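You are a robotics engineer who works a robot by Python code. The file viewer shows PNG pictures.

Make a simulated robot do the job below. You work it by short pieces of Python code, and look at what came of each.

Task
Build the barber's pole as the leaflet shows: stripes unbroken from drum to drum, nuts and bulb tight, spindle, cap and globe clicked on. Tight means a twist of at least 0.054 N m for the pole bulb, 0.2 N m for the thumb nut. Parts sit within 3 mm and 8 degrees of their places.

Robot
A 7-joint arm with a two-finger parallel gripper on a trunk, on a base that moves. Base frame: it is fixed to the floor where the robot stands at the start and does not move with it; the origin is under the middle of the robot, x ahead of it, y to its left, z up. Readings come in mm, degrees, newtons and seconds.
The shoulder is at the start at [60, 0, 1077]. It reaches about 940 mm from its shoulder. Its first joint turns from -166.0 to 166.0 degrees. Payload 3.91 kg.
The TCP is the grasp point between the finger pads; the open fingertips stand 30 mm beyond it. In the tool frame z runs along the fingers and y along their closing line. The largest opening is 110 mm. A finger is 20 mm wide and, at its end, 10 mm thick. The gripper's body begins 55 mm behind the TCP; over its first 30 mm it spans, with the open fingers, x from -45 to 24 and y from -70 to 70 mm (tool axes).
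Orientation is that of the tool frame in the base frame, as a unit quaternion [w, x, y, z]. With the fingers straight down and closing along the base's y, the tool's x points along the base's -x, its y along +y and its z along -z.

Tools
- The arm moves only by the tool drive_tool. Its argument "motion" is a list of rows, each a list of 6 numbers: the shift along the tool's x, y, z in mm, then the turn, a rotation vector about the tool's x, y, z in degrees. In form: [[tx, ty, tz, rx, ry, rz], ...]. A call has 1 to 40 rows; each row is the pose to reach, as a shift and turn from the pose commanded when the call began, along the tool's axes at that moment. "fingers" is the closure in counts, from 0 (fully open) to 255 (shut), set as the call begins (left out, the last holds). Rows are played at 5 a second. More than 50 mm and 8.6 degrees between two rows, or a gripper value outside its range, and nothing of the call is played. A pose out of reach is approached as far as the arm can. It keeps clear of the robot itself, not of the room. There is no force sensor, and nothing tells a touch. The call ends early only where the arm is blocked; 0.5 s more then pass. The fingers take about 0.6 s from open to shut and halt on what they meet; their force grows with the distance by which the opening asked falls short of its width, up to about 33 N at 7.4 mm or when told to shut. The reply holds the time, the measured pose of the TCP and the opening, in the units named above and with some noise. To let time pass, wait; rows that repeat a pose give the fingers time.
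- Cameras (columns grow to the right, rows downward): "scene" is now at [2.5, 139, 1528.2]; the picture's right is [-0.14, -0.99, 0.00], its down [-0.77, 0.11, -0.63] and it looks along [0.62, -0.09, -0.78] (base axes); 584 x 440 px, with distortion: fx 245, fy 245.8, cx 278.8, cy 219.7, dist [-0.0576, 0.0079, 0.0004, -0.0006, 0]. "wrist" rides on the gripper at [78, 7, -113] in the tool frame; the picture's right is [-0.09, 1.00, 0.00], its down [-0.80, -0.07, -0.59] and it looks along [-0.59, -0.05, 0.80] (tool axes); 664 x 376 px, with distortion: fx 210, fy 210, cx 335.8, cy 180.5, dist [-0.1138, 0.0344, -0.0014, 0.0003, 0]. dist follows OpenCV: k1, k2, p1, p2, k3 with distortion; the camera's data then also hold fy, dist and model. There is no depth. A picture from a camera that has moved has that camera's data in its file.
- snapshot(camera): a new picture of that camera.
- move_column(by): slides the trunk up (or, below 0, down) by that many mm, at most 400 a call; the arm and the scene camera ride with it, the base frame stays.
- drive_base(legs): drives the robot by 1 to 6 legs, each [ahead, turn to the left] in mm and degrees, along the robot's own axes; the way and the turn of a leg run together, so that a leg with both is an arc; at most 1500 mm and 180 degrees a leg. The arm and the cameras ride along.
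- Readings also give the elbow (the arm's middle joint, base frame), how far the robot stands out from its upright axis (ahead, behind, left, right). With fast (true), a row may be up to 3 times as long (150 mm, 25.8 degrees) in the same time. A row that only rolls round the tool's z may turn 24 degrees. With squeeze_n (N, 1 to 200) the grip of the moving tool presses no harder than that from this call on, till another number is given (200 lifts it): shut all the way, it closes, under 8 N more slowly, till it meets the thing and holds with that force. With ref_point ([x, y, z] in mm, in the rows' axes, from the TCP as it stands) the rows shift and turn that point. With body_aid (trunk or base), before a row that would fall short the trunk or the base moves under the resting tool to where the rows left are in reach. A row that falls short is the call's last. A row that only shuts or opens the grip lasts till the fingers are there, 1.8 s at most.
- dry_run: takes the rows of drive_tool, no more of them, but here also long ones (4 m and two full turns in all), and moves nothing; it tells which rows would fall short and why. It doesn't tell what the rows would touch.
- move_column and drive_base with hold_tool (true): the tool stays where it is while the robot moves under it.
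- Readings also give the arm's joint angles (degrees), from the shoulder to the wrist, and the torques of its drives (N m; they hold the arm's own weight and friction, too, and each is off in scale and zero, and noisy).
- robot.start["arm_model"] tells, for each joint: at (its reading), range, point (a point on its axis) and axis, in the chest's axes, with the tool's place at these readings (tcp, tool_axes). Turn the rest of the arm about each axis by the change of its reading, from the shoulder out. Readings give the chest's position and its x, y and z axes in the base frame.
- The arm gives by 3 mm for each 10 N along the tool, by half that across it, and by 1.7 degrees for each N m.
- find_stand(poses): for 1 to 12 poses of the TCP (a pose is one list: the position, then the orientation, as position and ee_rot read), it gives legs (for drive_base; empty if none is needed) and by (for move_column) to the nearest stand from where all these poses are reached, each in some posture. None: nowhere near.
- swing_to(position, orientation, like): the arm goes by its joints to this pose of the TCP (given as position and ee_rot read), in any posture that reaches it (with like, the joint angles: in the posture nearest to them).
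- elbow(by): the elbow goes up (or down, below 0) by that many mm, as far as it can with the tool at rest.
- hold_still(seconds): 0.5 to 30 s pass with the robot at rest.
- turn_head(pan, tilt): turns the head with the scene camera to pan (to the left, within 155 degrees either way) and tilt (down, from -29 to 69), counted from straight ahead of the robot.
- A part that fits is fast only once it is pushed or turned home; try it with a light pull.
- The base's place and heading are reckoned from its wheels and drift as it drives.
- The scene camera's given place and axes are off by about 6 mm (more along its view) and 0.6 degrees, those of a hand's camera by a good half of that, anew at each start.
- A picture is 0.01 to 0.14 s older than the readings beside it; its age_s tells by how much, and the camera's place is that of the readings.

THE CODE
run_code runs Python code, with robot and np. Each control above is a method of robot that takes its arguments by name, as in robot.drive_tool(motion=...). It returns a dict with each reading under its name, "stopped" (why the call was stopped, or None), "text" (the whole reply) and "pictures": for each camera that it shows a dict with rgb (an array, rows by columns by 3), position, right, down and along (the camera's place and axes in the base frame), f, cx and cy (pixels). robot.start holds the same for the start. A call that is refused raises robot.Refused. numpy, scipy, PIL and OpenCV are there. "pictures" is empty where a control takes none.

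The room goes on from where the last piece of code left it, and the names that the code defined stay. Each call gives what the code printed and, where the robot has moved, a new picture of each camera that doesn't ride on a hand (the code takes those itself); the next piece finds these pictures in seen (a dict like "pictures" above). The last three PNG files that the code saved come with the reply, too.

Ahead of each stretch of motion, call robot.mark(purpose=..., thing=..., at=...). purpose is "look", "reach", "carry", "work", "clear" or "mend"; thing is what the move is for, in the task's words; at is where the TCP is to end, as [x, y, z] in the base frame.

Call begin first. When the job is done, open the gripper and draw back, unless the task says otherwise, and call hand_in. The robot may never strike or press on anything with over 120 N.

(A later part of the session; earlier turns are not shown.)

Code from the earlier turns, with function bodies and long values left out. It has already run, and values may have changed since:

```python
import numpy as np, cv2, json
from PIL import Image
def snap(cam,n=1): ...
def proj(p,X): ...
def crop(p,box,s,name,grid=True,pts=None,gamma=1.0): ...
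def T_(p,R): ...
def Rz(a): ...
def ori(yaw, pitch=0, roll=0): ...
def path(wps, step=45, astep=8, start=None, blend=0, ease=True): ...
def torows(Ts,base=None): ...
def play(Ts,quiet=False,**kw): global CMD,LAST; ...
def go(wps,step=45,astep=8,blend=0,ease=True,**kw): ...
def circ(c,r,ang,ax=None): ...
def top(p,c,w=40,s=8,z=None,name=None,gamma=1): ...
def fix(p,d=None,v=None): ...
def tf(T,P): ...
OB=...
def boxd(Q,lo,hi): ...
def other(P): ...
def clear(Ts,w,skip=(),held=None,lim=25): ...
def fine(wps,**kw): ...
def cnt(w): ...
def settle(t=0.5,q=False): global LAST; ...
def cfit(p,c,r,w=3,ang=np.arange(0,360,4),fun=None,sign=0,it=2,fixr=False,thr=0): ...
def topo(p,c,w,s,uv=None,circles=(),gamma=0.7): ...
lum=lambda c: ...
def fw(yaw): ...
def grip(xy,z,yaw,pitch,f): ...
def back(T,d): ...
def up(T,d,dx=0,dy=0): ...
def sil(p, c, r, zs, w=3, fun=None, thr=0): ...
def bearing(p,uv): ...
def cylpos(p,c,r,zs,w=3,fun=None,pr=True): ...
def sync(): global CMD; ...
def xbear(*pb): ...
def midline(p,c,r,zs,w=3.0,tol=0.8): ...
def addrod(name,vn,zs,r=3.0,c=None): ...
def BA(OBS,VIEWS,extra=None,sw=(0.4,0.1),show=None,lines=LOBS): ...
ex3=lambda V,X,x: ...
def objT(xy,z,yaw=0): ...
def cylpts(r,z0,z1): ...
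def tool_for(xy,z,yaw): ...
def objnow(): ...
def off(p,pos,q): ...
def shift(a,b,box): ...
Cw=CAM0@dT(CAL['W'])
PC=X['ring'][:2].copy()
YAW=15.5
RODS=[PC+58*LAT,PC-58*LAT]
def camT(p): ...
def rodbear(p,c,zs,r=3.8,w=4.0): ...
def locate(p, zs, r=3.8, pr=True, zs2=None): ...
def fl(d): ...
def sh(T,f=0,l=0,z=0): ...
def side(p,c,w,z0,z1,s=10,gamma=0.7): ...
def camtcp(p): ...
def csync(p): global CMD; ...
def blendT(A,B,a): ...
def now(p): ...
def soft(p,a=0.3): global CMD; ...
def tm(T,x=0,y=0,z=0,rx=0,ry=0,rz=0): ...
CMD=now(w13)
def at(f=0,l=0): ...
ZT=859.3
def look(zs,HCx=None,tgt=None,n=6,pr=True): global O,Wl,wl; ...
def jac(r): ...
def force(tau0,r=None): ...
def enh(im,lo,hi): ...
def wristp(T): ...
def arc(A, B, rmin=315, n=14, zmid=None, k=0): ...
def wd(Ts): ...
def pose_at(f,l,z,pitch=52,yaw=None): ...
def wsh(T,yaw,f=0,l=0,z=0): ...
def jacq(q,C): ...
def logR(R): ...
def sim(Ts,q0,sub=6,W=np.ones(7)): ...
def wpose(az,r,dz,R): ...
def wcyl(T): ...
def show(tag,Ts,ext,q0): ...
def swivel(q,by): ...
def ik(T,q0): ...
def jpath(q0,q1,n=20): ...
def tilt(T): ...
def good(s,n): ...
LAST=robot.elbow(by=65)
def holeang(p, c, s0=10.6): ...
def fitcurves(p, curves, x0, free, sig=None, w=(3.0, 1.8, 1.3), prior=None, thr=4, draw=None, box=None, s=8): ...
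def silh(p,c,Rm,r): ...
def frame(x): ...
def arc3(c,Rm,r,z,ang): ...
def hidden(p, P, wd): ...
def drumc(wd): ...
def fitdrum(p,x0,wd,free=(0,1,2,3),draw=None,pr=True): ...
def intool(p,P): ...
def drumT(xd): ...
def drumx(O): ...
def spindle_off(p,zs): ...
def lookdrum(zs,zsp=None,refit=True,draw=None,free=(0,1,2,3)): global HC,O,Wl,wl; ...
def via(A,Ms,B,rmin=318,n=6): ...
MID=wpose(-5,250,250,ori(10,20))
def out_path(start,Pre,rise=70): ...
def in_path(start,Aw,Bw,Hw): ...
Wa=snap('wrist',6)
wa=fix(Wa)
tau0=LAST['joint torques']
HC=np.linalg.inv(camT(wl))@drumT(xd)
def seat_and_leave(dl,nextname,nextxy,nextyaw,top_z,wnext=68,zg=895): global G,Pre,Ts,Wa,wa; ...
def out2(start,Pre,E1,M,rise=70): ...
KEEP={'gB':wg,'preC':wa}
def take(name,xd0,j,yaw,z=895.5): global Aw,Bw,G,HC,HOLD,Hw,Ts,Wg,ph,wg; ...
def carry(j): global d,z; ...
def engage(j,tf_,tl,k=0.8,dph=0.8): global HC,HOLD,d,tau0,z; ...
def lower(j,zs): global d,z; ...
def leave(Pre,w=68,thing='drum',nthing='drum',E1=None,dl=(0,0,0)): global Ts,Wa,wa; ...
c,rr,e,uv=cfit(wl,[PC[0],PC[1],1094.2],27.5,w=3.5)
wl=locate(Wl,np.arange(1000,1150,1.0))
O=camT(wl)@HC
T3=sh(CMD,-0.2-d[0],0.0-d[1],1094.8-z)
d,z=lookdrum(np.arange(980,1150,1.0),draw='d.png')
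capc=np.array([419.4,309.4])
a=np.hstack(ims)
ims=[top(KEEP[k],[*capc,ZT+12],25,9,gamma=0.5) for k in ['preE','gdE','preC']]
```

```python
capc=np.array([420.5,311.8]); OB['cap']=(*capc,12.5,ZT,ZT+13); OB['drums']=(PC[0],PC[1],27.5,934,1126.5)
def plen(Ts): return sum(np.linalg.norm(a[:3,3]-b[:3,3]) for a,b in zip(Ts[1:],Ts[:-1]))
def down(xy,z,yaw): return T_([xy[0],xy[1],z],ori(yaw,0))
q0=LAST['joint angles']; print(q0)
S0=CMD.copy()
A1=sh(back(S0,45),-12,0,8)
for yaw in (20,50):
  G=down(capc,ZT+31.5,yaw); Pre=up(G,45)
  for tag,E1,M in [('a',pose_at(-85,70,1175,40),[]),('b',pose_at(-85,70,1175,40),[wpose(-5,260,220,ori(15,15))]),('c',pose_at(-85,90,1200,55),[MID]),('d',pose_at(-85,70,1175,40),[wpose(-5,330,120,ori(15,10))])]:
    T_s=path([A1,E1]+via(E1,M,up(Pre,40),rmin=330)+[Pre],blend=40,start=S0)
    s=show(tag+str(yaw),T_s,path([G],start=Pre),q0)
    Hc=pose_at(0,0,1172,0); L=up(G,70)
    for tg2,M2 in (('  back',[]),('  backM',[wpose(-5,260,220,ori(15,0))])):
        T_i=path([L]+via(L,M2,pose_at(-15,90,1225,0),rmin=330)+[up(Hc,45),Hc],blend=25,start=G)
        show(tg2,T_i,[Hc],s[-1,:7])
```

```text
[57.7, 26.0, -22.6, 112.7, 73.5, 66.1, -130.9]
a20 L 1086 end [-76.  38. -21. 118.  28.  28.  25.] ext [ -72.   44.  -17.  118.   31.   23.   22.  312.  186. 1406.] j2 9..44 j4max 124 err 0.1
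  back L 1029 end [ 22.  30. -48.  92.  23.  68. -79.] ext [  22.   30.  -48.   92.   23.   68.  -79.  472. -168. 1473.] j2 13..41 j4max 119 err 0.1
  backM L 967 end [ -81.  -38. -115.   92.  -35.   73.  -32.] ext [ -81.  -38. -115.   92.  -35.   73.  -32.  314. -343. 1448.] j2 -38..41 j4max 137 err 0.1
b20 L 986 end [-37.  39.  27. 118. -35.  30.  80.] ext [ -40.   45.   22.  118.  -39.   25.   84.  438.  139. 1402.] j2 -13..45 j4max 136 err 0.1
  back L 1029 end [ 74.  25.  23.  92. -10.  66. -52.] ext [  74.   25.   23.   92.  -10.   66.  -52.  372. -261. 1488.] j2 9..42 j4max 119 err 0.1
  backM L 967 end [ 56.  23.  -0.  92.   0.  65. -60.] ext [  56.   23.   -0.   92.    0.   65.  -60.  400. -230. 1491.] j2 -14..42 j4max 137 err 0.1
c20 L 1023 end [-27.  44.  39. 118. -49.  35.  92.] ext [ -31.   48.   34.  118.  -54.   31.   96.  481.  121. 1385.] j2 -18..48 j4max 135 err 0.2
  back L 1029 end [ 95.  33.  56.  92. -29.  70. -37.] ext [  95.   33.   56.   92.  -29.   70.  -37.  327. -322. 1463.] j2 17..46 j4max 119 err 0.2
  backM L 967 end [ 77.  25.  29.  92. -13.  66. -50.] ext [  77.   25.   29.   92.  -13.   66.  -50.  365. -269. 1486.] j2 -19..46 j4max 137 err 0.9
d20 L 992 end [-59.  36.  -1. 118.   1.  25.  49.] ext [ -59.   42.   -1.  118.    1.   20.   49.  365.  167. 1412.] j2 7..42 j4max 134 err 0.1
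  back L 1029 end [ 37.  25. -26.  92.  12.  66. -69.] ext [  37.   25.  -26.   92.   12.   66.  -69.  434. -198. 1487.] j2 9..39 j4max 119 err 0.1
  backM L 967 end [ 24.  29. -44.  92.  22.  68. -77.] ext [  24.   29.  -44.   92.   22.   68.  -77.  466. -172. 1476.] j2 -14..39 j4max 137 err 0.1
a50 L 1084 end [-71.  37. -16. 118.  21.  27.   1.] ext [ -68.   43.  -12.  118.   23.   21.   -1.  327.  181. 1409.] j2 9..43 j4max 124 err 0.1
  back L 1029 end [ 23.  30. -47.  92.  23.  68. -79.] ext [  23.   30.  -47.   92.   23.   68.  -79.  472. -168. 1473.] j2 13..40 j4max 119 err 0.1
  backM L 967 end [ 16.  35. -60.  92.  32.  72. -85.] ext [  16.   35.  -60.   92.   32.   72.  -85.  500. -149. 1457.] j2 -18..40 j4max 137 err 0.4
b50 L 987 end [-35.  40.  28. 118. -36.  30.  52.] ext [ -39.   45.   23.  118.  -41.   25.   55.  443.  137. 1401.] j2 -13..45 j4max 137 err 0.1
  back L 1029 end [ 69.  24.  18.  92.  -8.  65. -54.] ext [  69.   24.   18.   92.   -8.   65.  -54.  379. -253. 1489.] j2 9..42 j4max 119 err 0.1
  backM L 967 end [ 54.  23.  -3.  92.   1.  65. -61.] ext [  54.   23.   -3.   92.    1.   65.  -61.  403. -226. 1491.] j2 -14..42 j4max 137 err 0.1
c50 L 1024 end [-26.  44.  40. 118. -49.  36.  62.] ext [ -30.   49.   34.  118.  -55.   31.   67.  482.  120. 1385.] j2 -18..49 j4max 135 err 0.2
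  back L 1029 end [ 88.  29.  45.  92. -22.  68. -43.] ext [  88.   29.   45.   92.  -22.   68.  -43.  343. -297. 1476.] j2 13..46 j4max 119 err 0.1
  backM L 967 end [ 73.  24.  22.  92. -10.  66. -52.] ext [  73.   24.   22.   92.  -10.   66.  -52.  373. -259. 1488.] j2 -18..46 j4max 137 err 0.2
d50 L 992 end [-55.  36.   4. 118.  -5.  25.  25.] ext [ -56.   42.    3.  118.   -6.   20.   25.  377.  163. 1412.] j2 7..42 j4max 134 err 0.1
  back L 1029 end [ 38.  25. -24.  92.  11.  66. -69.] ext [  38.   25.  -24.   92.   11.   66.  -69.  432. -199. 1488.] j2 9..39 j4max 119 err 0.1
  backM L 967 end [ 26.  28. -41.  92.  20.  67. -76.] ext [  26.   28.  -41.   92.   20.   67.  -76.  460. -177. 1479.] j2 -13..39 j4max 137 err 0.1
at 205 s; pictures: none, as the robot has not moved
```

```python
G=down(capc,ZT+31.5,35); Pre=up(G,40)
S0=sh(CMD,0.8,0,0); A1=sh(back(S0,45),-12,0,8); E1=pose_at(-90,70,1180,40)
Ts=path([A1,E1]+via(E1,[wpose(-5,330,120,ori(20,10))],up(Pre,40),rmin=330)+[Pre],blend=40,start=S0)
c=clear(Ts,68,skip=('drums',),lim=25); s=show('out',Ts,[Pre],q0); print(robot.dry_run(motion=torows(Ts))['text'])
assert all(v[0]>5 for v in c.values())
robot.mark(purpose='clear',thing='drum',at=[float(v) for v in A1[:3,3]])
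play([S0]*2,quiet=True,fingers=cnt(68))
robot.mark(purpose='reach',thing='cap',at=[float(v) for v in G[:3,3]])
r=play(Ts); Wa=snap('wrist',6); wa=fix(Wa); KEEP['precap']=wa
Image.fromarray(Wa['rgb']).resize((1328,752)).save('w.png'); print(camtcp(wa)[:3,3]-CMD[:3,3])
c,rr,e,uv=cfit(wa,[*capc,ZT+13],12.5,w=3); print(c,rr,e); top(wa,[*capc,ZT+13],30,12,name='c.png',gamma=0.6);
```

```text
clear 25 {('finger', 'rod1'): (-2.7, 4), ('finger', 'rod2'): (10.5, 0)}
out L 999 end [-57.  37.   1. 118.  -2.  25.  36.] ext [ -57.   37.    1.  118.   -2.   25.   36.  362.  141. 1438.] j2 7..37 j4max 134 err 0.1
every row is in reach
Traceback (most recent call last):
  File "code129", line 6, in <module>
    assert all(v[0]>5 for v in c.values())
           ~~~^^^^^^^^^^^^^^^^^^^^^^^^^^^^
AssertionError
at 205 s; pictures: scene
```

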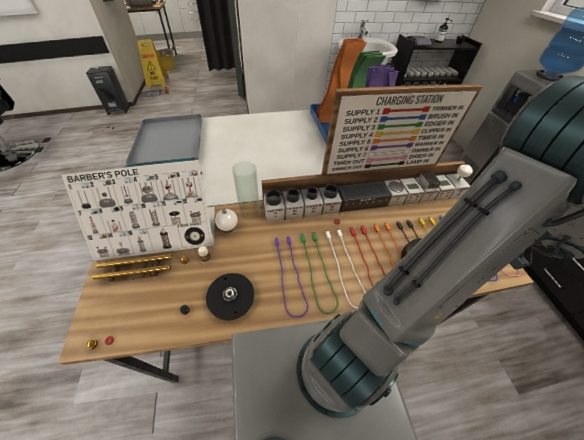

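```python
A1=sh(back(S0,50),-8,0,14); E1=pose_at(-65,75,1222,36)
Ts=path([A1,E1]+via(E1,[wpose(-5,325,160,ori(20,10))],up(Pre,40),rmin=330)+[Pre],blend=35,start=S0)
dense=path(Ts,step=10,astep=2,start=S0,ease=False)
c=clear(dense,68,skip=('drums',),lim=25); s=show('out',Ts,[Pre],q0); print(robot.dry_run(motion=torows(Ts))['text'])
assert all(v[0]>7 for v in c.values())
robot.mark(purpose='clear',thing='drum',at=[float(v) for v in A1[:3,3]])
play([S0]*2,quiet=True,fingers=cnt(68))
robot.mark(purpose='reach',thing='cap',at=[float(v) for v in G[:3,3]])
r=play(Ts); Wa=snap('wrist',6); wa=fix(Wa); KEEP['precap']=wa
Image.fromarray(Wa['rgb']).resize((1328,752)).save('w.png'); print(camtcp(wa)[:3,3]-CMD[:3,3])
c,rr,e,uv=cfit(wa,[*capc,ZT+13],12.5,w=3); print(c,rr,e); top(wa,[*capc,ZT+13],30,12,name='c.png',gamma=0.6);
```

```text
clear 104 {('finger', 'rod1'): (3.4, 19), ('finger', 'rod2'): (10.4, 0)}
out L 1011 end [-49.  37.  11. 118. -16.  26.  49.] ext [ -49.   37.   11.  118.  -16.   26.   49.  391.  130. 1436.] j2 1..37 j4max 132 err 0.2
every row is in reach
Traceback (most recent call last):
  File "code130", line 6, in <module>
    assert all(v[0]>7 for v in c.values())
           ~~~^^^^^^^^^^^^^^^^^^^^^^^^^^^^
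AssertionError
at 205 s; pictures: scene
```

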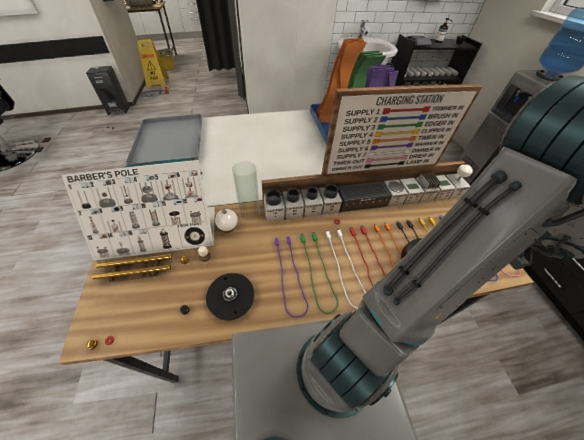

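```python
for T in Ts[:8]: print(np.round(fl(T[:2,3]-PC)),round(T[2,3]),round(np.degrees(np.arccos(-T[2,2]))))
A1=sh(back(S0,62),-8,0,22); E1=pose_at(-80,70,1228,38)
Ts=path([A1,E1]+via(E1,[wpose(-5,325,160,ori(20,10))],up(Pre,40),rmin=330)+[Pre],blend=30,start=S0)
for T in Ts[:8]: print(np.round(fl(T[:2,3]-PC)),round(T[2,3]),round(np.degrees(np.arccos(-T[2,2]))))
dense=path(Ts,step=10,astep=2,start=S0,ease=False)
c=clear(dense,68,skip=('drums',),lim=25); s=show('out',Ts,[Pre],q0)
```

```text
[-31.  -0.] 1144 52
[-58.   8.] 1175 51
[-64.  40.] 1200 43
[-56.  74.] 1215 36
[-22.  99.] 1207 33
[ 12. 124.] 1194 30
[ 41. 155.] 1181 27
[ 65. 189.] 1169 24
[-30.  -0.] 1144 52
[-59.   0.] 1176 52
[-75.  25.] 1203 47
[-75.  61.] 1221 39
[-45.  86.] 1216 35
[-10. 107.] 1203 33
[ 22. 133.] 1190 30
[ 49. 165.] 1178 27
clear 107 {('finger', 'rod1'): (2.6, 22), ('finger', 'rod2'): (10.4, 0)}
out L 1039 end [-48.  38.  12. 118. -17.  26.  50.] ext [ -48.   38.   12.  118.  -17.   26.   50.  393.  130. 1436.] j2 1..38 j4max 133 err 0.2
at 205 s; pictures: none, as the robot has not moved
```

```python
A1=sh(back(S0,55),-8,0,16); E1=pose_at(-72,65,1215,42); E2=pose_at(-30,175,1210,27,20)
Ts=path([A1,E1,E2]+via(E2,[wpose(-5,315,160,ori(22,12))],up(Pre,40),rmin=325)+[Pre],blend=35,start=S0)
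dense=path(Ts,step=10,astep=2,start=S0,ease=False); wd(Ts)
c=clear(dense,68,skip=('drums',),lim=25); s=show('out',Ts,[Pre],q0); tx=robot.dry_run(motion=torows(Ts))['text']; print(tx)
assert all(v[0]>8 for v in c.values()) and 'every row' in tx
robot.mark(purpose='clear',thing='drum',at=[float(v) for v in A1[:3,3]])
play([S0]*2,quiet=True,fingers=cnt(68))
robot.mark(purpose='reach',thing='cap',at=[float(v) for v in G[:3,3]])
r=play(Ts); Wa=snap('wrist',6); wa=fix(Wa); KEEP['precap']=wa
Image.fromarray(Wa['rgb']).resize((1328,752)).save('w.png'); print(camtcp(wa)[:3,3]-CMD[:3,3])
c,rr,e,uv=cfit(wa,[*capc,ZT+13],12.5,w=3); print(c,rr,e); top(wa,[*capc,ZT+13],30,12,name='c.png',gamma=0.6);
```

```text
wrist distance 354..471
clear 103 {('finger', 'rod1'): (9.6, 1), ('finger', 'rod2'): (10.4, 0)}
out L 1004 end [-44.  38.  18. 118. -25.  27.  57.] ext [ -44.   38.   18.  118.  -25.   27.   57.  410.  123. 1433.] j2 -7..38 j4max 134 err 0.1
every row is in reach
t 211.1 pos [416.9 311.7 932.9] err [-3.6 -0.1  2.1] aerr [-0.03  0.11  0.17] grip 68.2 stopped None
  q [-43.2, 38.0, 18.5, 118.6, -25.1, 27.2, 57.1] tau [0.33, -18.86, 2.95, -4.41, 0.05, -0.12, 0.06] chest [210.6, -112.0, 1155.9] elbow [411.5, 122.4, 1436.1]
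[-2.28 -2.59  1.35]
[419.09 309.48 872.3 ] 12.357687485745595 0.25982391087573653
at 211 s; pictures: scene, w.png, c.png
```

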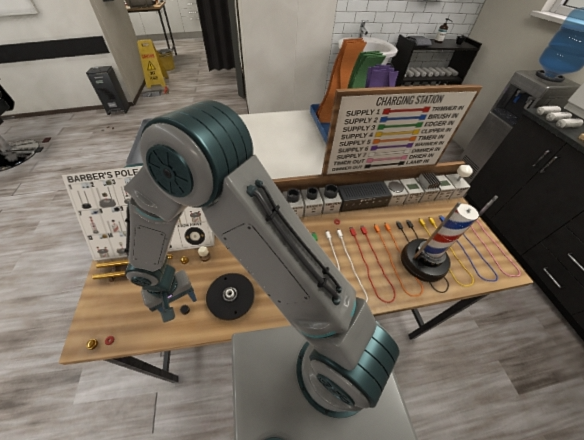

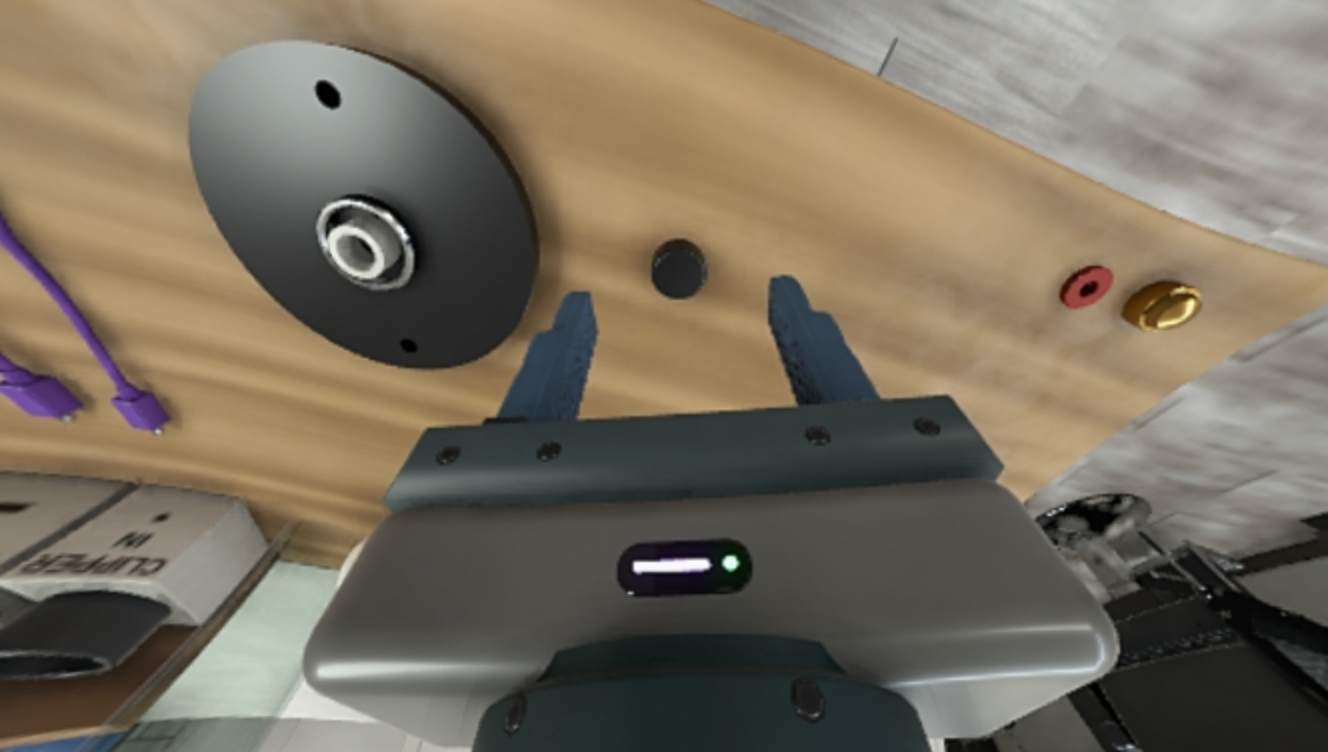

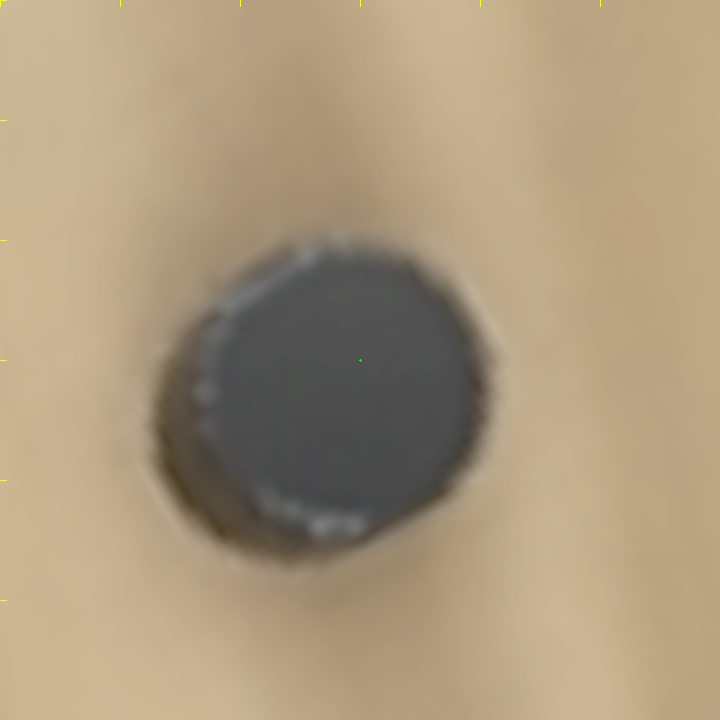

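```python
def softc(p,a=0.6):
    global CMD
    CMD=blendT(CMD,camtcp(p),a)
def capcurves(r,h,wd):
  def curves(x,p,xr):
    c,Rm=frame(x); xm=x if xr is None else xr; a0,ha,dz=silh(p,*frame(xm),r); a1,h1,_=silh(p,c,Rm,r); out=[]
    an=np.linspace(-ha+5,ha-5,40)+a0; out.append((*arc3(c,Rm,x[6],0.3,an),np.ones(40,bool)))
    an=np.linspace(ha+3,357-ha,40)+a0; out.append((*arc3(c,Rm,x[6],x[7]-0.3,an),np.ones(40,bool)))
    for sg in(-1,1):
        zz=np.linspace(2,h-2,8); P,_=arc3(c,Rm,x[6],zz,np.full(8,a1+sg*h1)); out.append((P,np.tile(Rm[:,2],(8,1)),np.ones(8,bool)))
    if xr is None: out=[(P,T,m&~hidden(p,P,wd)) for P,T,m in out]
    return out
  return curves
xc,n,e=fitcurves(wa,capcurves(12.5,13,68),[419.1,309.5,ZT,0,0,0,12.5,13],(0,1,6,7)); print(xc,n,e)
softc(wa,0.7)
G=down(xc[:2],ZT+32.8,35)
r=go([G],step=20,fingers=cnt(38)); 
Wg=snap('wrist',8); wg=fix(Wg); print(camtcp(wg)[:3,3]-G[:3,3])
xc2,n,e=fitcurves(wg,capcurves(12.5,13,38),xc,(0,1,6,7),draw='d.png',s=14); print(xc2,n,e,intool(wg,xc2[:3]))
```

```text
[419.35 309.54 859.3    0.     0.     0.    12.58  12.21] 92 0.13421615391794559
t 212.2 pos [417.6 311.2 893. ] err [-1.75  1.66  0.9 ] aerr [-0.18 -0.18  0.17] grip 37.4 stopped None
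  q [-46.4, 43.3, 14.6, 117.6, -27.3, 22.5, 59.2] tau [-0.43, -19.06, 2.9, -4.41, 0.06, 0.02, 0.08] chest [210.6, -112.0, 1155.8] elbow [416.1, 148.6, 1407.6]
[-0.79  2.01 -0.95]
[418.74 310.6  859.3    0.     0.     0.    12.51  12.25] 86 0.16140803047692076 [ 0.37 -0.75 31.86]
at 212 s; pictures: scene, d.png
```

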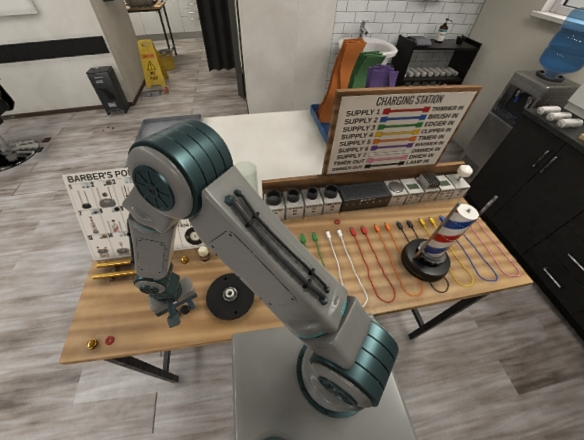

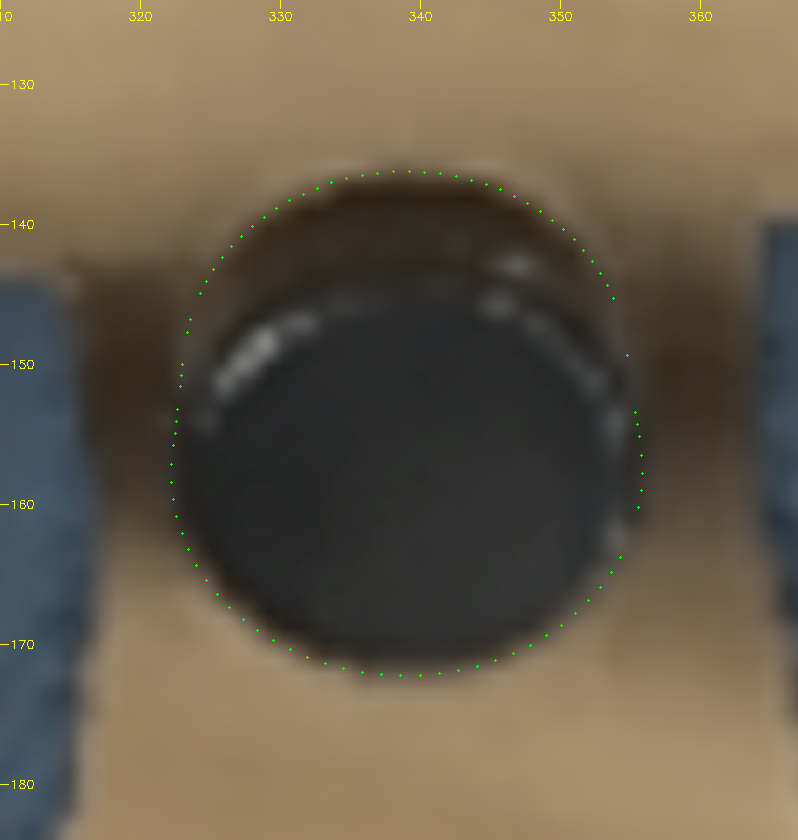

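```python
softc(wg,0.4)
play([CMD.copy()]*2,fingers=255,squeeze_n=200,quiet=True); settle()
Wg=snap('wrist',8); wg=fix(Wg); KEEP['gcap']=wg
xc3,n,e=fitcurves(wg,capcurves(12.5,13,25),xc2,(0,1),draw='d.png',s=14); print(xc3,n,e,intool(wg,xc3[:3]))
HC=np.linalg.inv(camT(wg))@T_(xc3[:3],Rz(35)); HOLD=Cw@HC; print(np.round(HOLD,2)); OB.pop('cap',None)
softc(wg,0.3)
Hc=tool_for(at(-1,0.3),1143,YAW); L=up(CMD,70)
Ts=path([L]+via(L,[wpose(-5,315,150,ori(22,0))],tool_for(at(-22,100),1200,YAW),rmin=325)+[tool_for(at(-1,10),1192,YAW),up(Hc,15),Hc],blend=22)
dense=path(Ts,step=10,astep=2,ease=False); wd(Ts)
c=clear(dense,25,held=tf(HOLD,cylpts(12.5,0,13)),lim=25); s=show('in',Ts,[Hc],LAST['joint angles']); tx=robot.dry_run(motion=torows(Ts))['text']; print(tx)
```

```text
t 213.4 pos [418.9 312.6 892.4] err [-0.14  2.26  0.68] aerr [-0.1  -0.15  0.09] grip 24.7 stopped None
  q [-46.5, 43.3, 14.6, 117.6, -27.3, 22.5, 59.2] tau [-0.3, -19.41, 2.47, -4.33, -0.03, -0.08, 0.12] chest [210.7, -112.1, 1155.8] elbow [416.1, 148.6, 1407.6]
[417.43 310.6  859.3    0.     0.     0.    12.51  12.25] 57 0.10761606975705718 [ 0.26 -0.13 32.59]
[[-1.   -0.    0.    0.26]
 [-0.    1.   -0.   -0.13]
 [-0.   -0.   -1.   32.59]
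 [ 0.    0.    0.    1.  ]]
wrist distance 350..567
clear 100 {('finger', 'table'): (12.3, 0), ('held', 'table'): (9.8, 0), ('held', 'rod1'): (24.5, 92), ('finger', 'rod1'): (20.8, 95), ('finger', 'spindle'): (11.8, 99), ('held', 'spindle'): (9.2, 99), ('finger', 'drums'): (19.0, 99), ('held', 'drums'): (16.5, 99)}
in L 970 end [ 52.  23.  -6.  92.   2.  65. -62.] ext [  52.   23.   -6.   92.    2.   65.  -62.  406. -221. 1492.] j2 1..40 j4max 135 err 0.1
every row is in reach
at 213 s; pictures: scene, d.png
```

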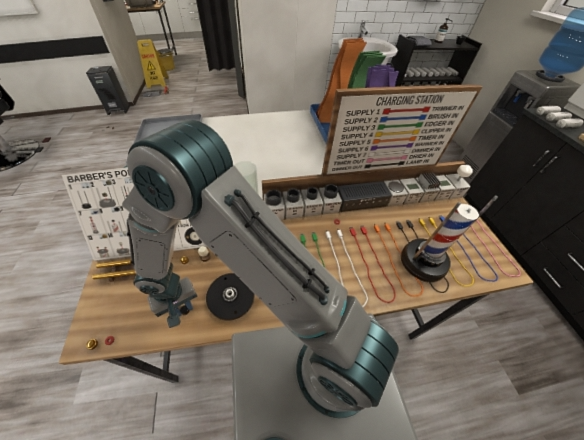

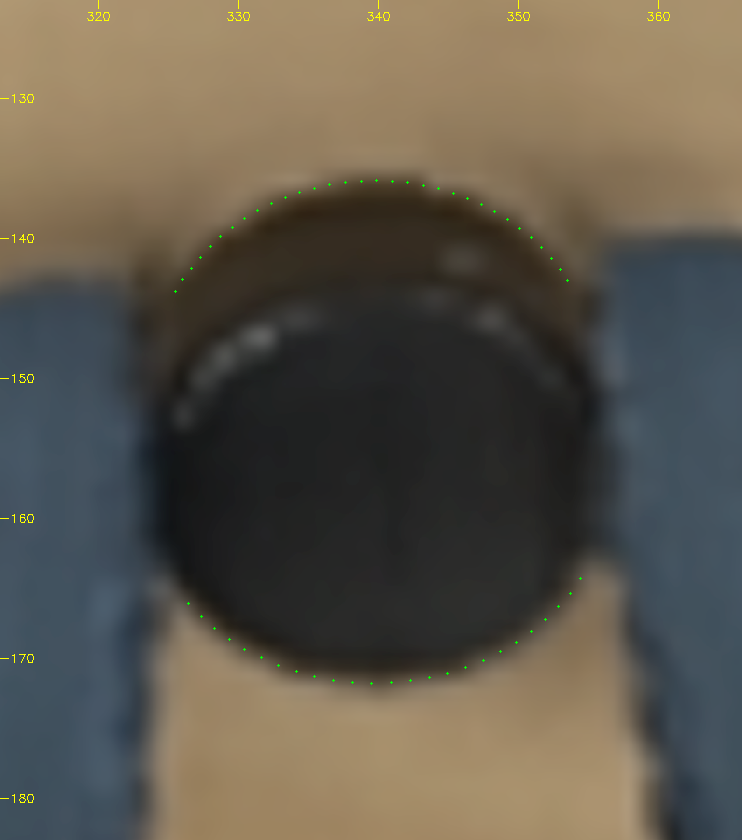

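```python
robot.mark(purpose='carry',thing='cap',at=[float(v) for v in tool_for(PC,1126.5,YAW)[:3,3]])
r=play(Ts,quiet=True); settle(); tau0=LAST['joint torques']
def ringcurves(r,wd,extra=None):
  def curves(x,p,xr):
    c,Rm=frame(x); P,T=arc3(c,Rm,x[6],0,np.arange(0,360,3.)); m=np.ones(len(P),bool)
    if xr is None:
        m&=~hidden(p,P,wd)
        if extra is not None: m&=extra(p,P)
    return [(P,T,m)]
  return curves
Wl=snap('wrist',8); wl=fix(Wl); O=camT(wl)@HC
xr_,n,e=fitcurves(wl,ringcurves(27.5,25),[*at(-1,0),1126.5,0,0,0,27.5],(0,1,6),draw='d.png',s=10); print('drum top',fl(xr_[:2]-PC),xr_[6],n,e)
xr2,n,e=fitcurves(wl,ringcurves(27.5,25),[*at(-1,0),1126.5,0,0,0,27.5],(0,1,2)); print('drum top',fl(xr2[:2]-PC),xr2[2],n,e)
print('cap',fl(O[:2,3]-PC),O[2,3],'tilt',np.degrees(fl(O[:2,2])))
xc4,n,e=fitcurves(wl,capcurves(12.5,13,25),[*O[:3,3],0,0,0,12.51,12.25],(0,1)); print('cap refit',fl(xc4[:2]-PC),n,e)
Image.fromarray(Wl['rgb']).resize((1328,752)).save('w.png')
```

```text
t 219.2 pos [ 635.3 -464.9 1175.5] err [-1.06 -1.66 -0.09] aerr [-0.01 -0.07 -0.29] grip 24.7 stopped None
  q [52.7, 22.7, -4.8, 92.4, 1.9, 64.8, -61.7] tau [-0.17, -17.88, 0.55, -8.41, -0.06, -0.03, 0.11] chest [209.8, -113.0, 1155.9] elbow [404.3, -222.0, 1492.5]
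drum top [-2.42  0.6 ] 27.293960331624426 63 0.19429543354887646
drum top [-1.79  0.56] 1125.2021965330991 62 0.2000816874244588
cap [-3.39 -0.41] 1141.025819562782 tilt [-0.02 -0.03]
cap refit [-3.37 -0.36] 58 0.10623147604739441
at 219 s; pictures: scene, d.png, w.png
```

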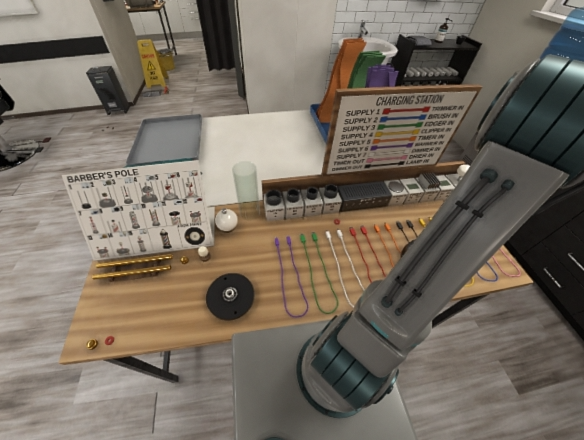

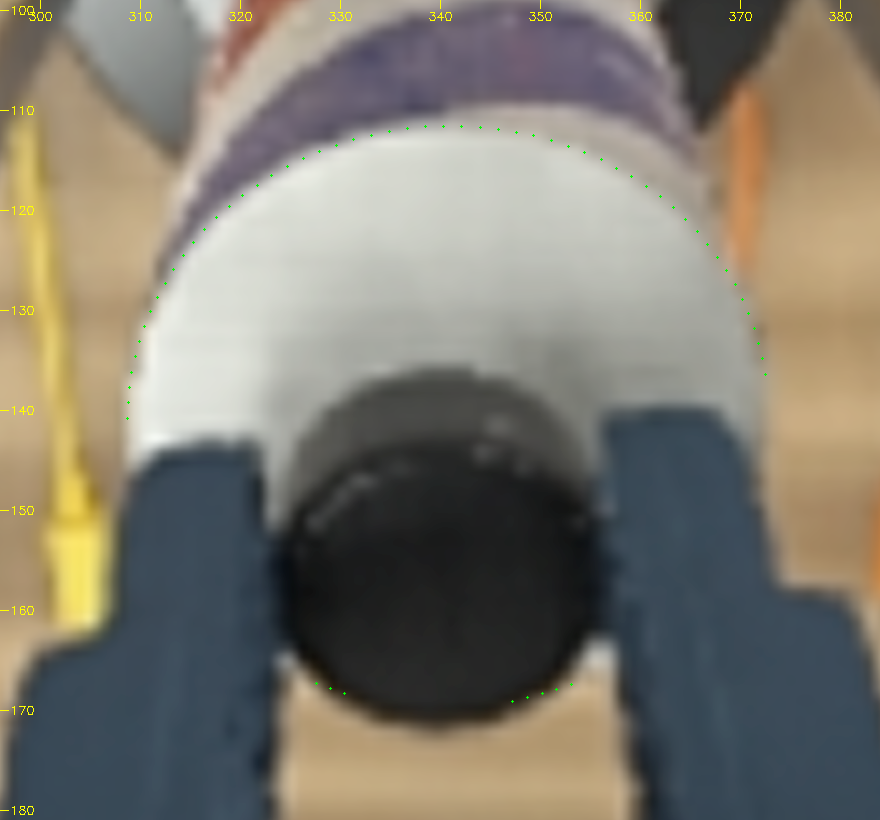

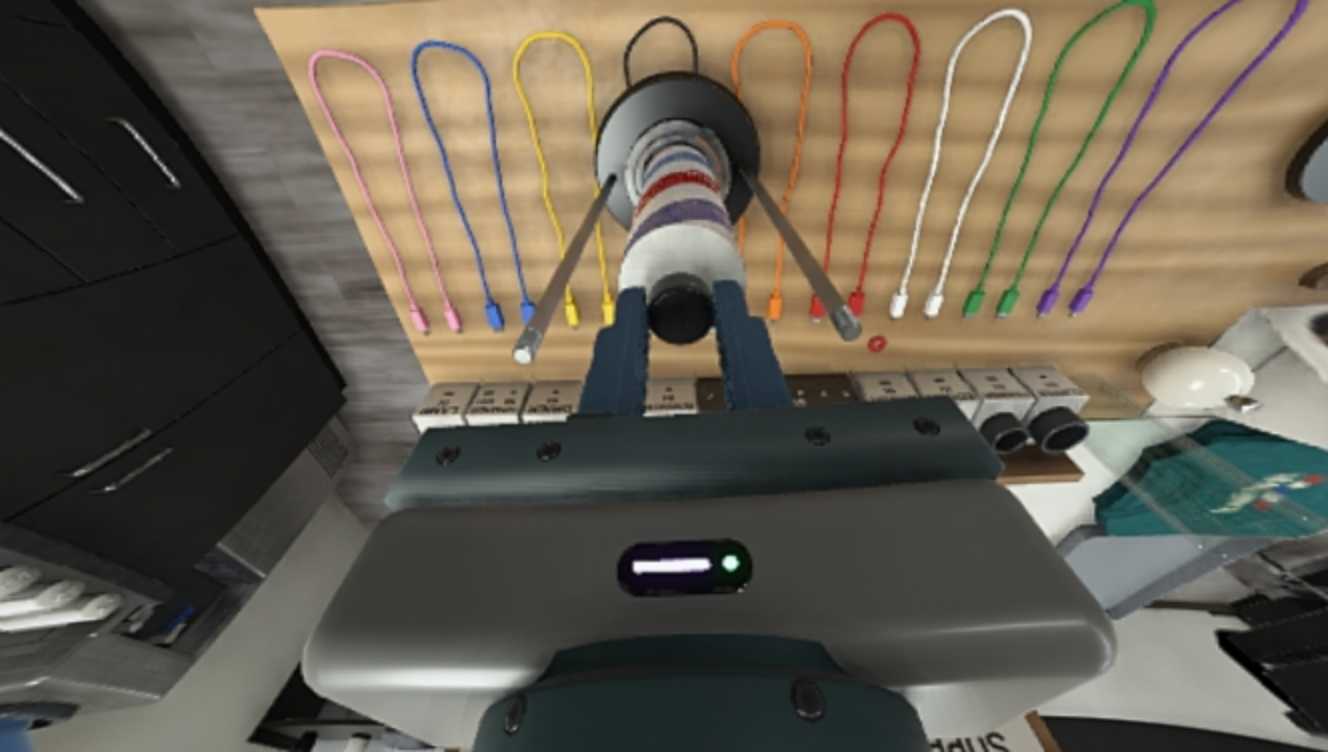

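```python
def lookcap(draw=None):
    global Wl,wl,O
    Wl=snap('wrist',8); wl=fix(Wl); O=camT(wl)@HC
    xr_,n,e=fitcurves(wl,ringcurves(27.5,25),[*at(-2,0.5),1126.3,0,0,0,27.4],(0,1),draw=draw,s=10,box=(295,95,385,185))
    xr2,n2,e2=fitcurves(wl,ringcurves(27.5,25),xr_,(0,1,2))
    xc4,n4,e4=fitcurves(wl,capcurves(12.5,13,25),[*O[:3,3],0,0,0,12.51,12.25],(0,1))
    print('drum top',fl(xr_[:2]-PC),'free z',fl(xr2[:2]-PC),round(xr2[2],2),'| cap',fl(O[:2,3]-PC),'z %.2f'%O[2,3],'refit',fl(xc4[:2]-PC),'force',force(tau0))
    return xr_,O
T1=sh(CMD,1.2,1.0,-3); T2=sh(T1,0,0,-8.5)
r=play([T1,blendT(T1,T2,0.35),blendT(T1,T2,0.7),T2],quiet=True); settle()
lookcap('d.png');
```

```text
t 220.7 pos [ 636.7 -461.9 1164.2] err [-0.55  0.05  0.11] aerr [-0.01 -0.07 -0.29] grip 24.7 stopped None
  q [52.5, 23.2, -4.7, 93.5, 1.9, 63.2, -61.5] tau [-0.46, -18.46, 0.52, -8.28, 0.02, -0.1, 0.12] chest [209.8, -113.0, 1155.9] elbow [406.3, -222.1, 1491.3]
drum top [-1.5   0.99] free z [-0.8   0.92] 1124.43 | cap [-1.02  1.4 ] z 1130.42 refit [-1.    1.48] force [0.15 0.37 0.76]
at 221 s; pictures: scene, d.png
```

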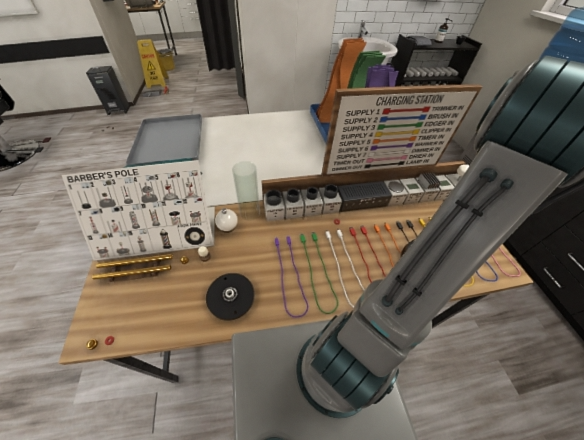

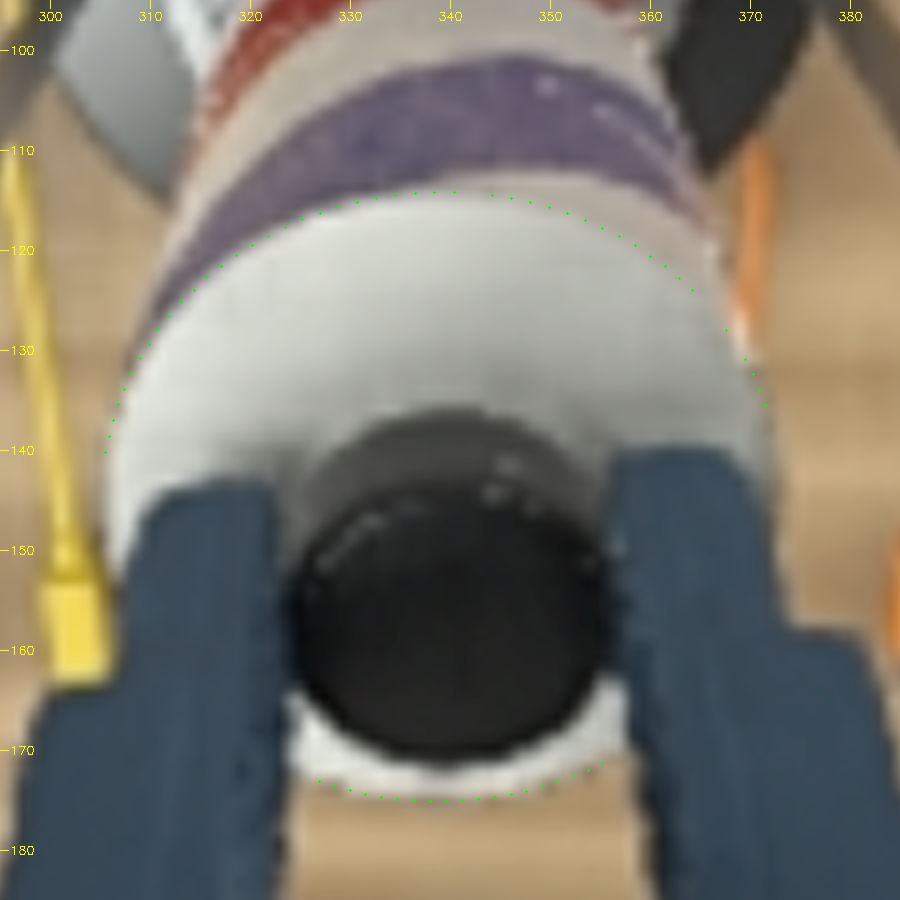

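```python
T0c=sh(CMD,0.3,-0.8,0)
robot.mark(purpose='work',thing='cap',at=[float(v) for v in sh(T0c,0,0,-4)[:3,3]])
r=play([sh(T0c,0,0,-dz) for dz in (2,4,6.5,9,11,13)],quiet=True); settle()
lookcap('d.png');
```

```text
t 222.9 pos [ 634.9 -462.3 1160.2] err [-2.85  0.34  9.11] aerr [-0.1  -0.2  -0.29] grip 24.7 stopped None
  q [52.5, 23.5, -4.8, 93.7, 2.0, 62.4, -61.5] tau [-0.42, -6.92, 0.96, -1.55, 0.03, -0.29, 0.12] chest [209.8, -113.3, 1157.3] elbow [407.3, -227.8, 1490.6]
drum top [-3.29 -0.02] free z [-1.7  -0.99] 1123.71 | cap [-2.16 -0.68] z 1126.30 refit [-2.17 -0.54] force [  0.93  -0.83 -21.45]
at 223 s; pictures: scene, d.png
```

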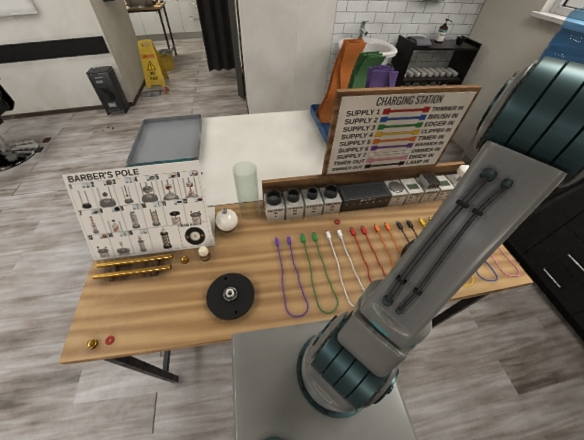

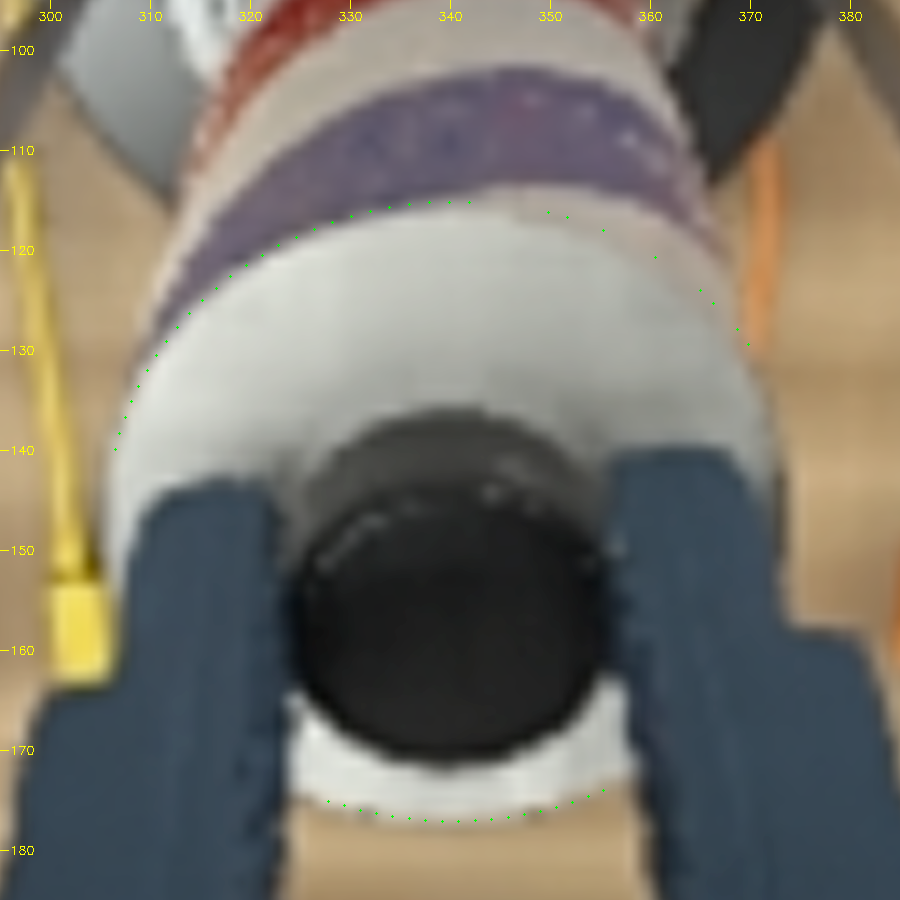

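```python
W21=wl
r=play([sh(T0c,0.8,0,-dz) for dz in (15,17,18)],quiet=True); settle()
lookcap('d.png'); W33=wl
```

```text
t 224.3 pos [ 635.3 -462.1 1159.9] err [-3.22  0.33 13.81] aerr [-0.51 -0.6  -0.29] grip 24.7 stopped None
  q [52.4, 23.5, -4.8, 93.9, 2.0, 62.0, -61.4] tau [-0.64, -2.65, 1.29, 1.15, 0.11, -0.17, 0.1] chest [209.4, -113.0, 1157.3] elbow [406.9, -224.1, 1492.0]
drum top [-1.95  2.23] free z [-0.3   1.21] 1123.58 | cap [-0.78  1.49] z 1126.10 refit [-0.69  1.67] force [  1.21  -0.42 -29.63]
at 224 s; pictures: scene, d.png
```

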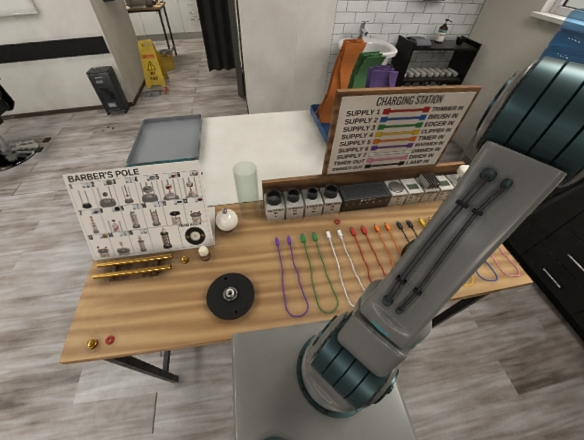

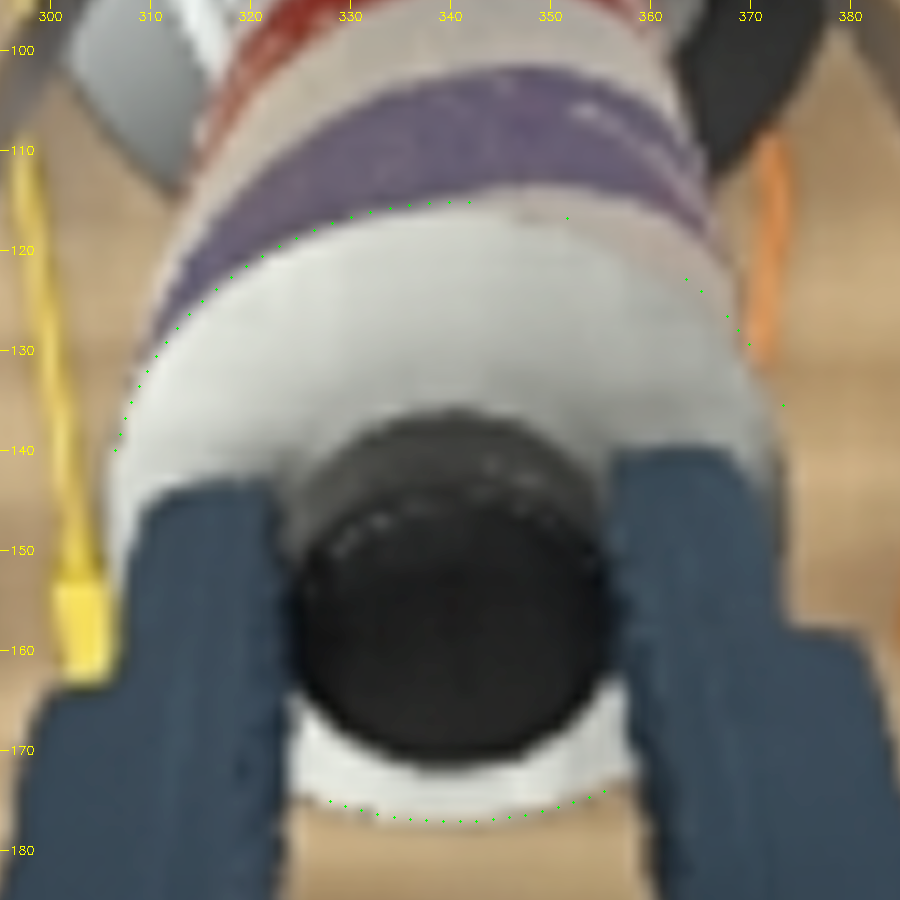

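```python
r=play([sh(T0c,0.8,0,-dz) for dz in (11,5,2,-0.5,-1)],quiet=True); settle()
lookcap('d.png'); Wpull=wl
bx=(300,100,380,185)
Image.fromarray(np.hstack([crop(p,bx,6,None) for p in (W33,Wpull)])).save('c.png')
```

```text
t 226.0 pos [ 637.6 -464.7 1162.6] err [-0.92 -2.27 -2.49] aerr [-0.01 -0.07 -0.06] grip 24.7 stopped None
  q [52.4, 23.5, -4.8, 93.1, 2.0, 63.3, -61.5] tau [-0.19, -20.46, 0.45, -9.77, -0.04, -0.13, 0.12] chest [211.2, -115.1, 1156.4] elbow [406.9, -224.1, 1492.0]
drum top [-1.03  0.66] free z [0.86 0.54] 1119.96 | cap [ 1.09 -1.24] z 1129.38 refit [ 1.22 -1.08] force [ 0.03 -0.03  4.74]
at 226 s; pictures: scene, d.png, c.png
```

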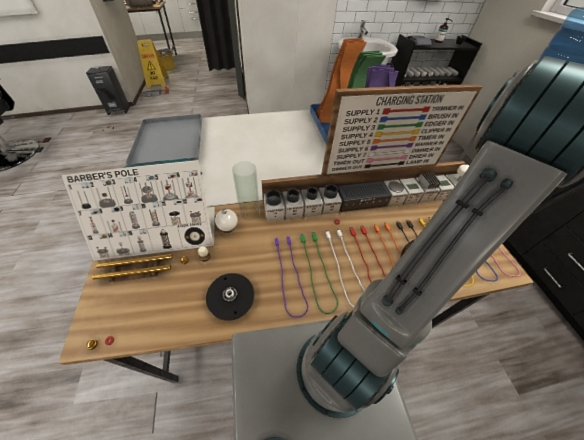

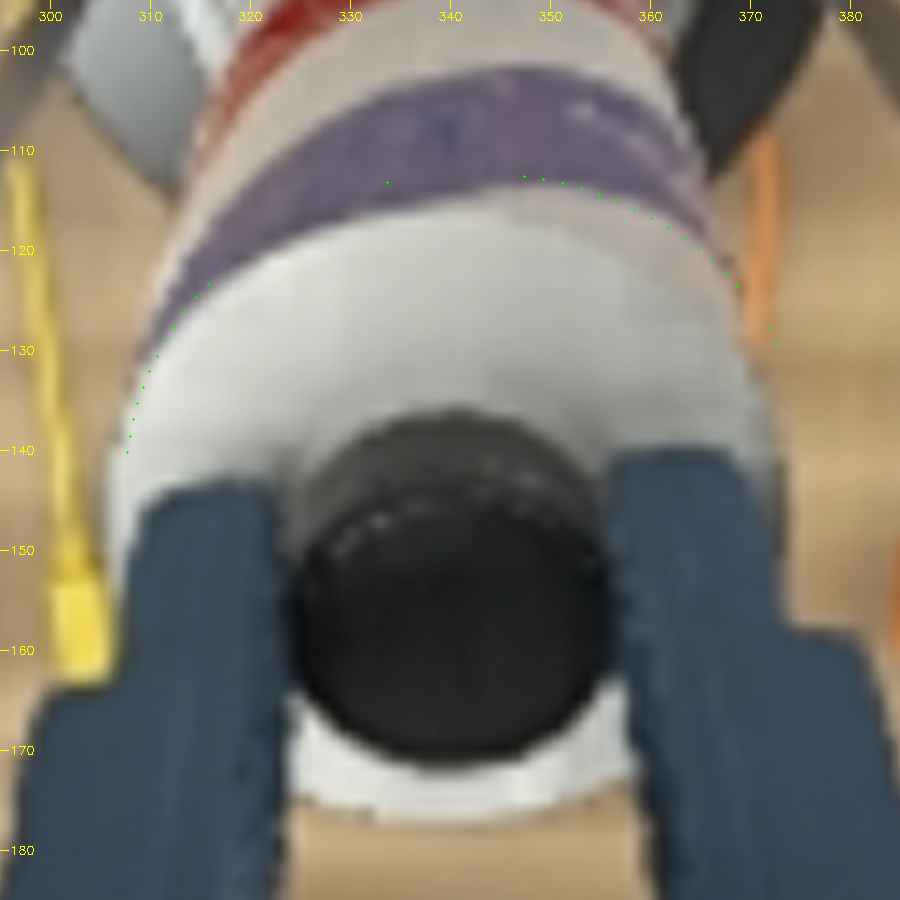

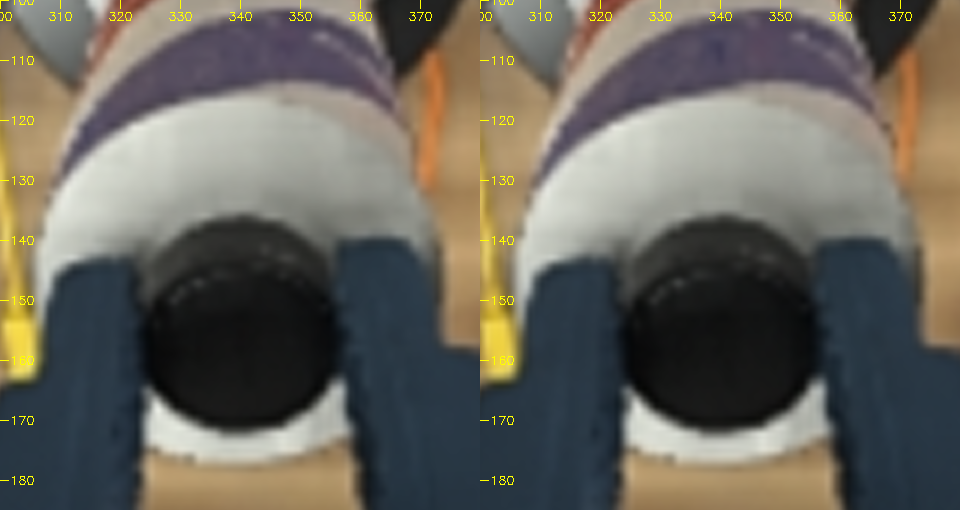

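```python
for zs in (np.arange(1080,1155,1.0),np.arange(960,1080,2.0),np.arange(960,1155,1.5)):
    wl=locate(Wl,zs); O=camT(wl)@HC; print('cap',fl(O[:2,3]-PC),O[2,3],'tilt',np.degrees(fl(O[:2,2])))
wl=locate(Wl,np.arange(1060,1155,1.0)); O=camT(wl)@HC
c,rr,e,uv=cfit(wl,[*PC,899.3],80,w=4,ang=np.arange(110,280,3)); print('base',fl(c[:2]-PC),rr,e)
c,rr,e,uv=cfit(wl,[*PC,930],44,w=3,ang=np.arange(115,275,3)); print('collar',fl(c[:2]-PC),rr,e)
pts=np.vstack([proj(wl,circ([*PC,899.3],80,np.arange(0,360,6))),proj(wl,circ([*PC,930],44,np.arange(0,360,10)))]+[proj(wl,np.c_[np.tile(c,(20,1)),np.linspace(900,1171,20)]) for c in RODS])
crop(Wl,(250,25,440,190),6,'c.png',pts=pts,gamma=0.7);
```

```text
camera shift [0.16 0.2 ] [(66, np.float64(0.1), np.float64(7.7)), (62, np.float64(0.13), np.float64(7.6))]
cap [ 1.3  -1.09] 1129.375990838582 tilt [0.02 0.06]
camera shift [0.18 0.61] [(54, np.float64(0.19), np.float64(7.5)), (55, np.float64(0.2), np.float64(7.5))]
cap [ 1.43 -0.7 ] 1129.375990838582 tilt [0.02 0.06]
camera shift [0.18 0.45] [(115, np.float64(0.17), np.float64(7.6)), (114, np.float64(0.26), np.float64(7.6))]
cap [ 1.39 -0.85] 1129.375990838582 tilt [0.02 0.06]
camera shift [0.16 0.25] [(86, np.float64(0.1), np.float64(7.7)), (82, np.float64(0.15), np.float64(7.6))]
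base [-2.67  0.08] 74.95323373038109 0.21605911563766256
collar [-2.8 -0. ] 42.039167371878364 0.23767493348046997
at 226 s; pictures: c.png
```

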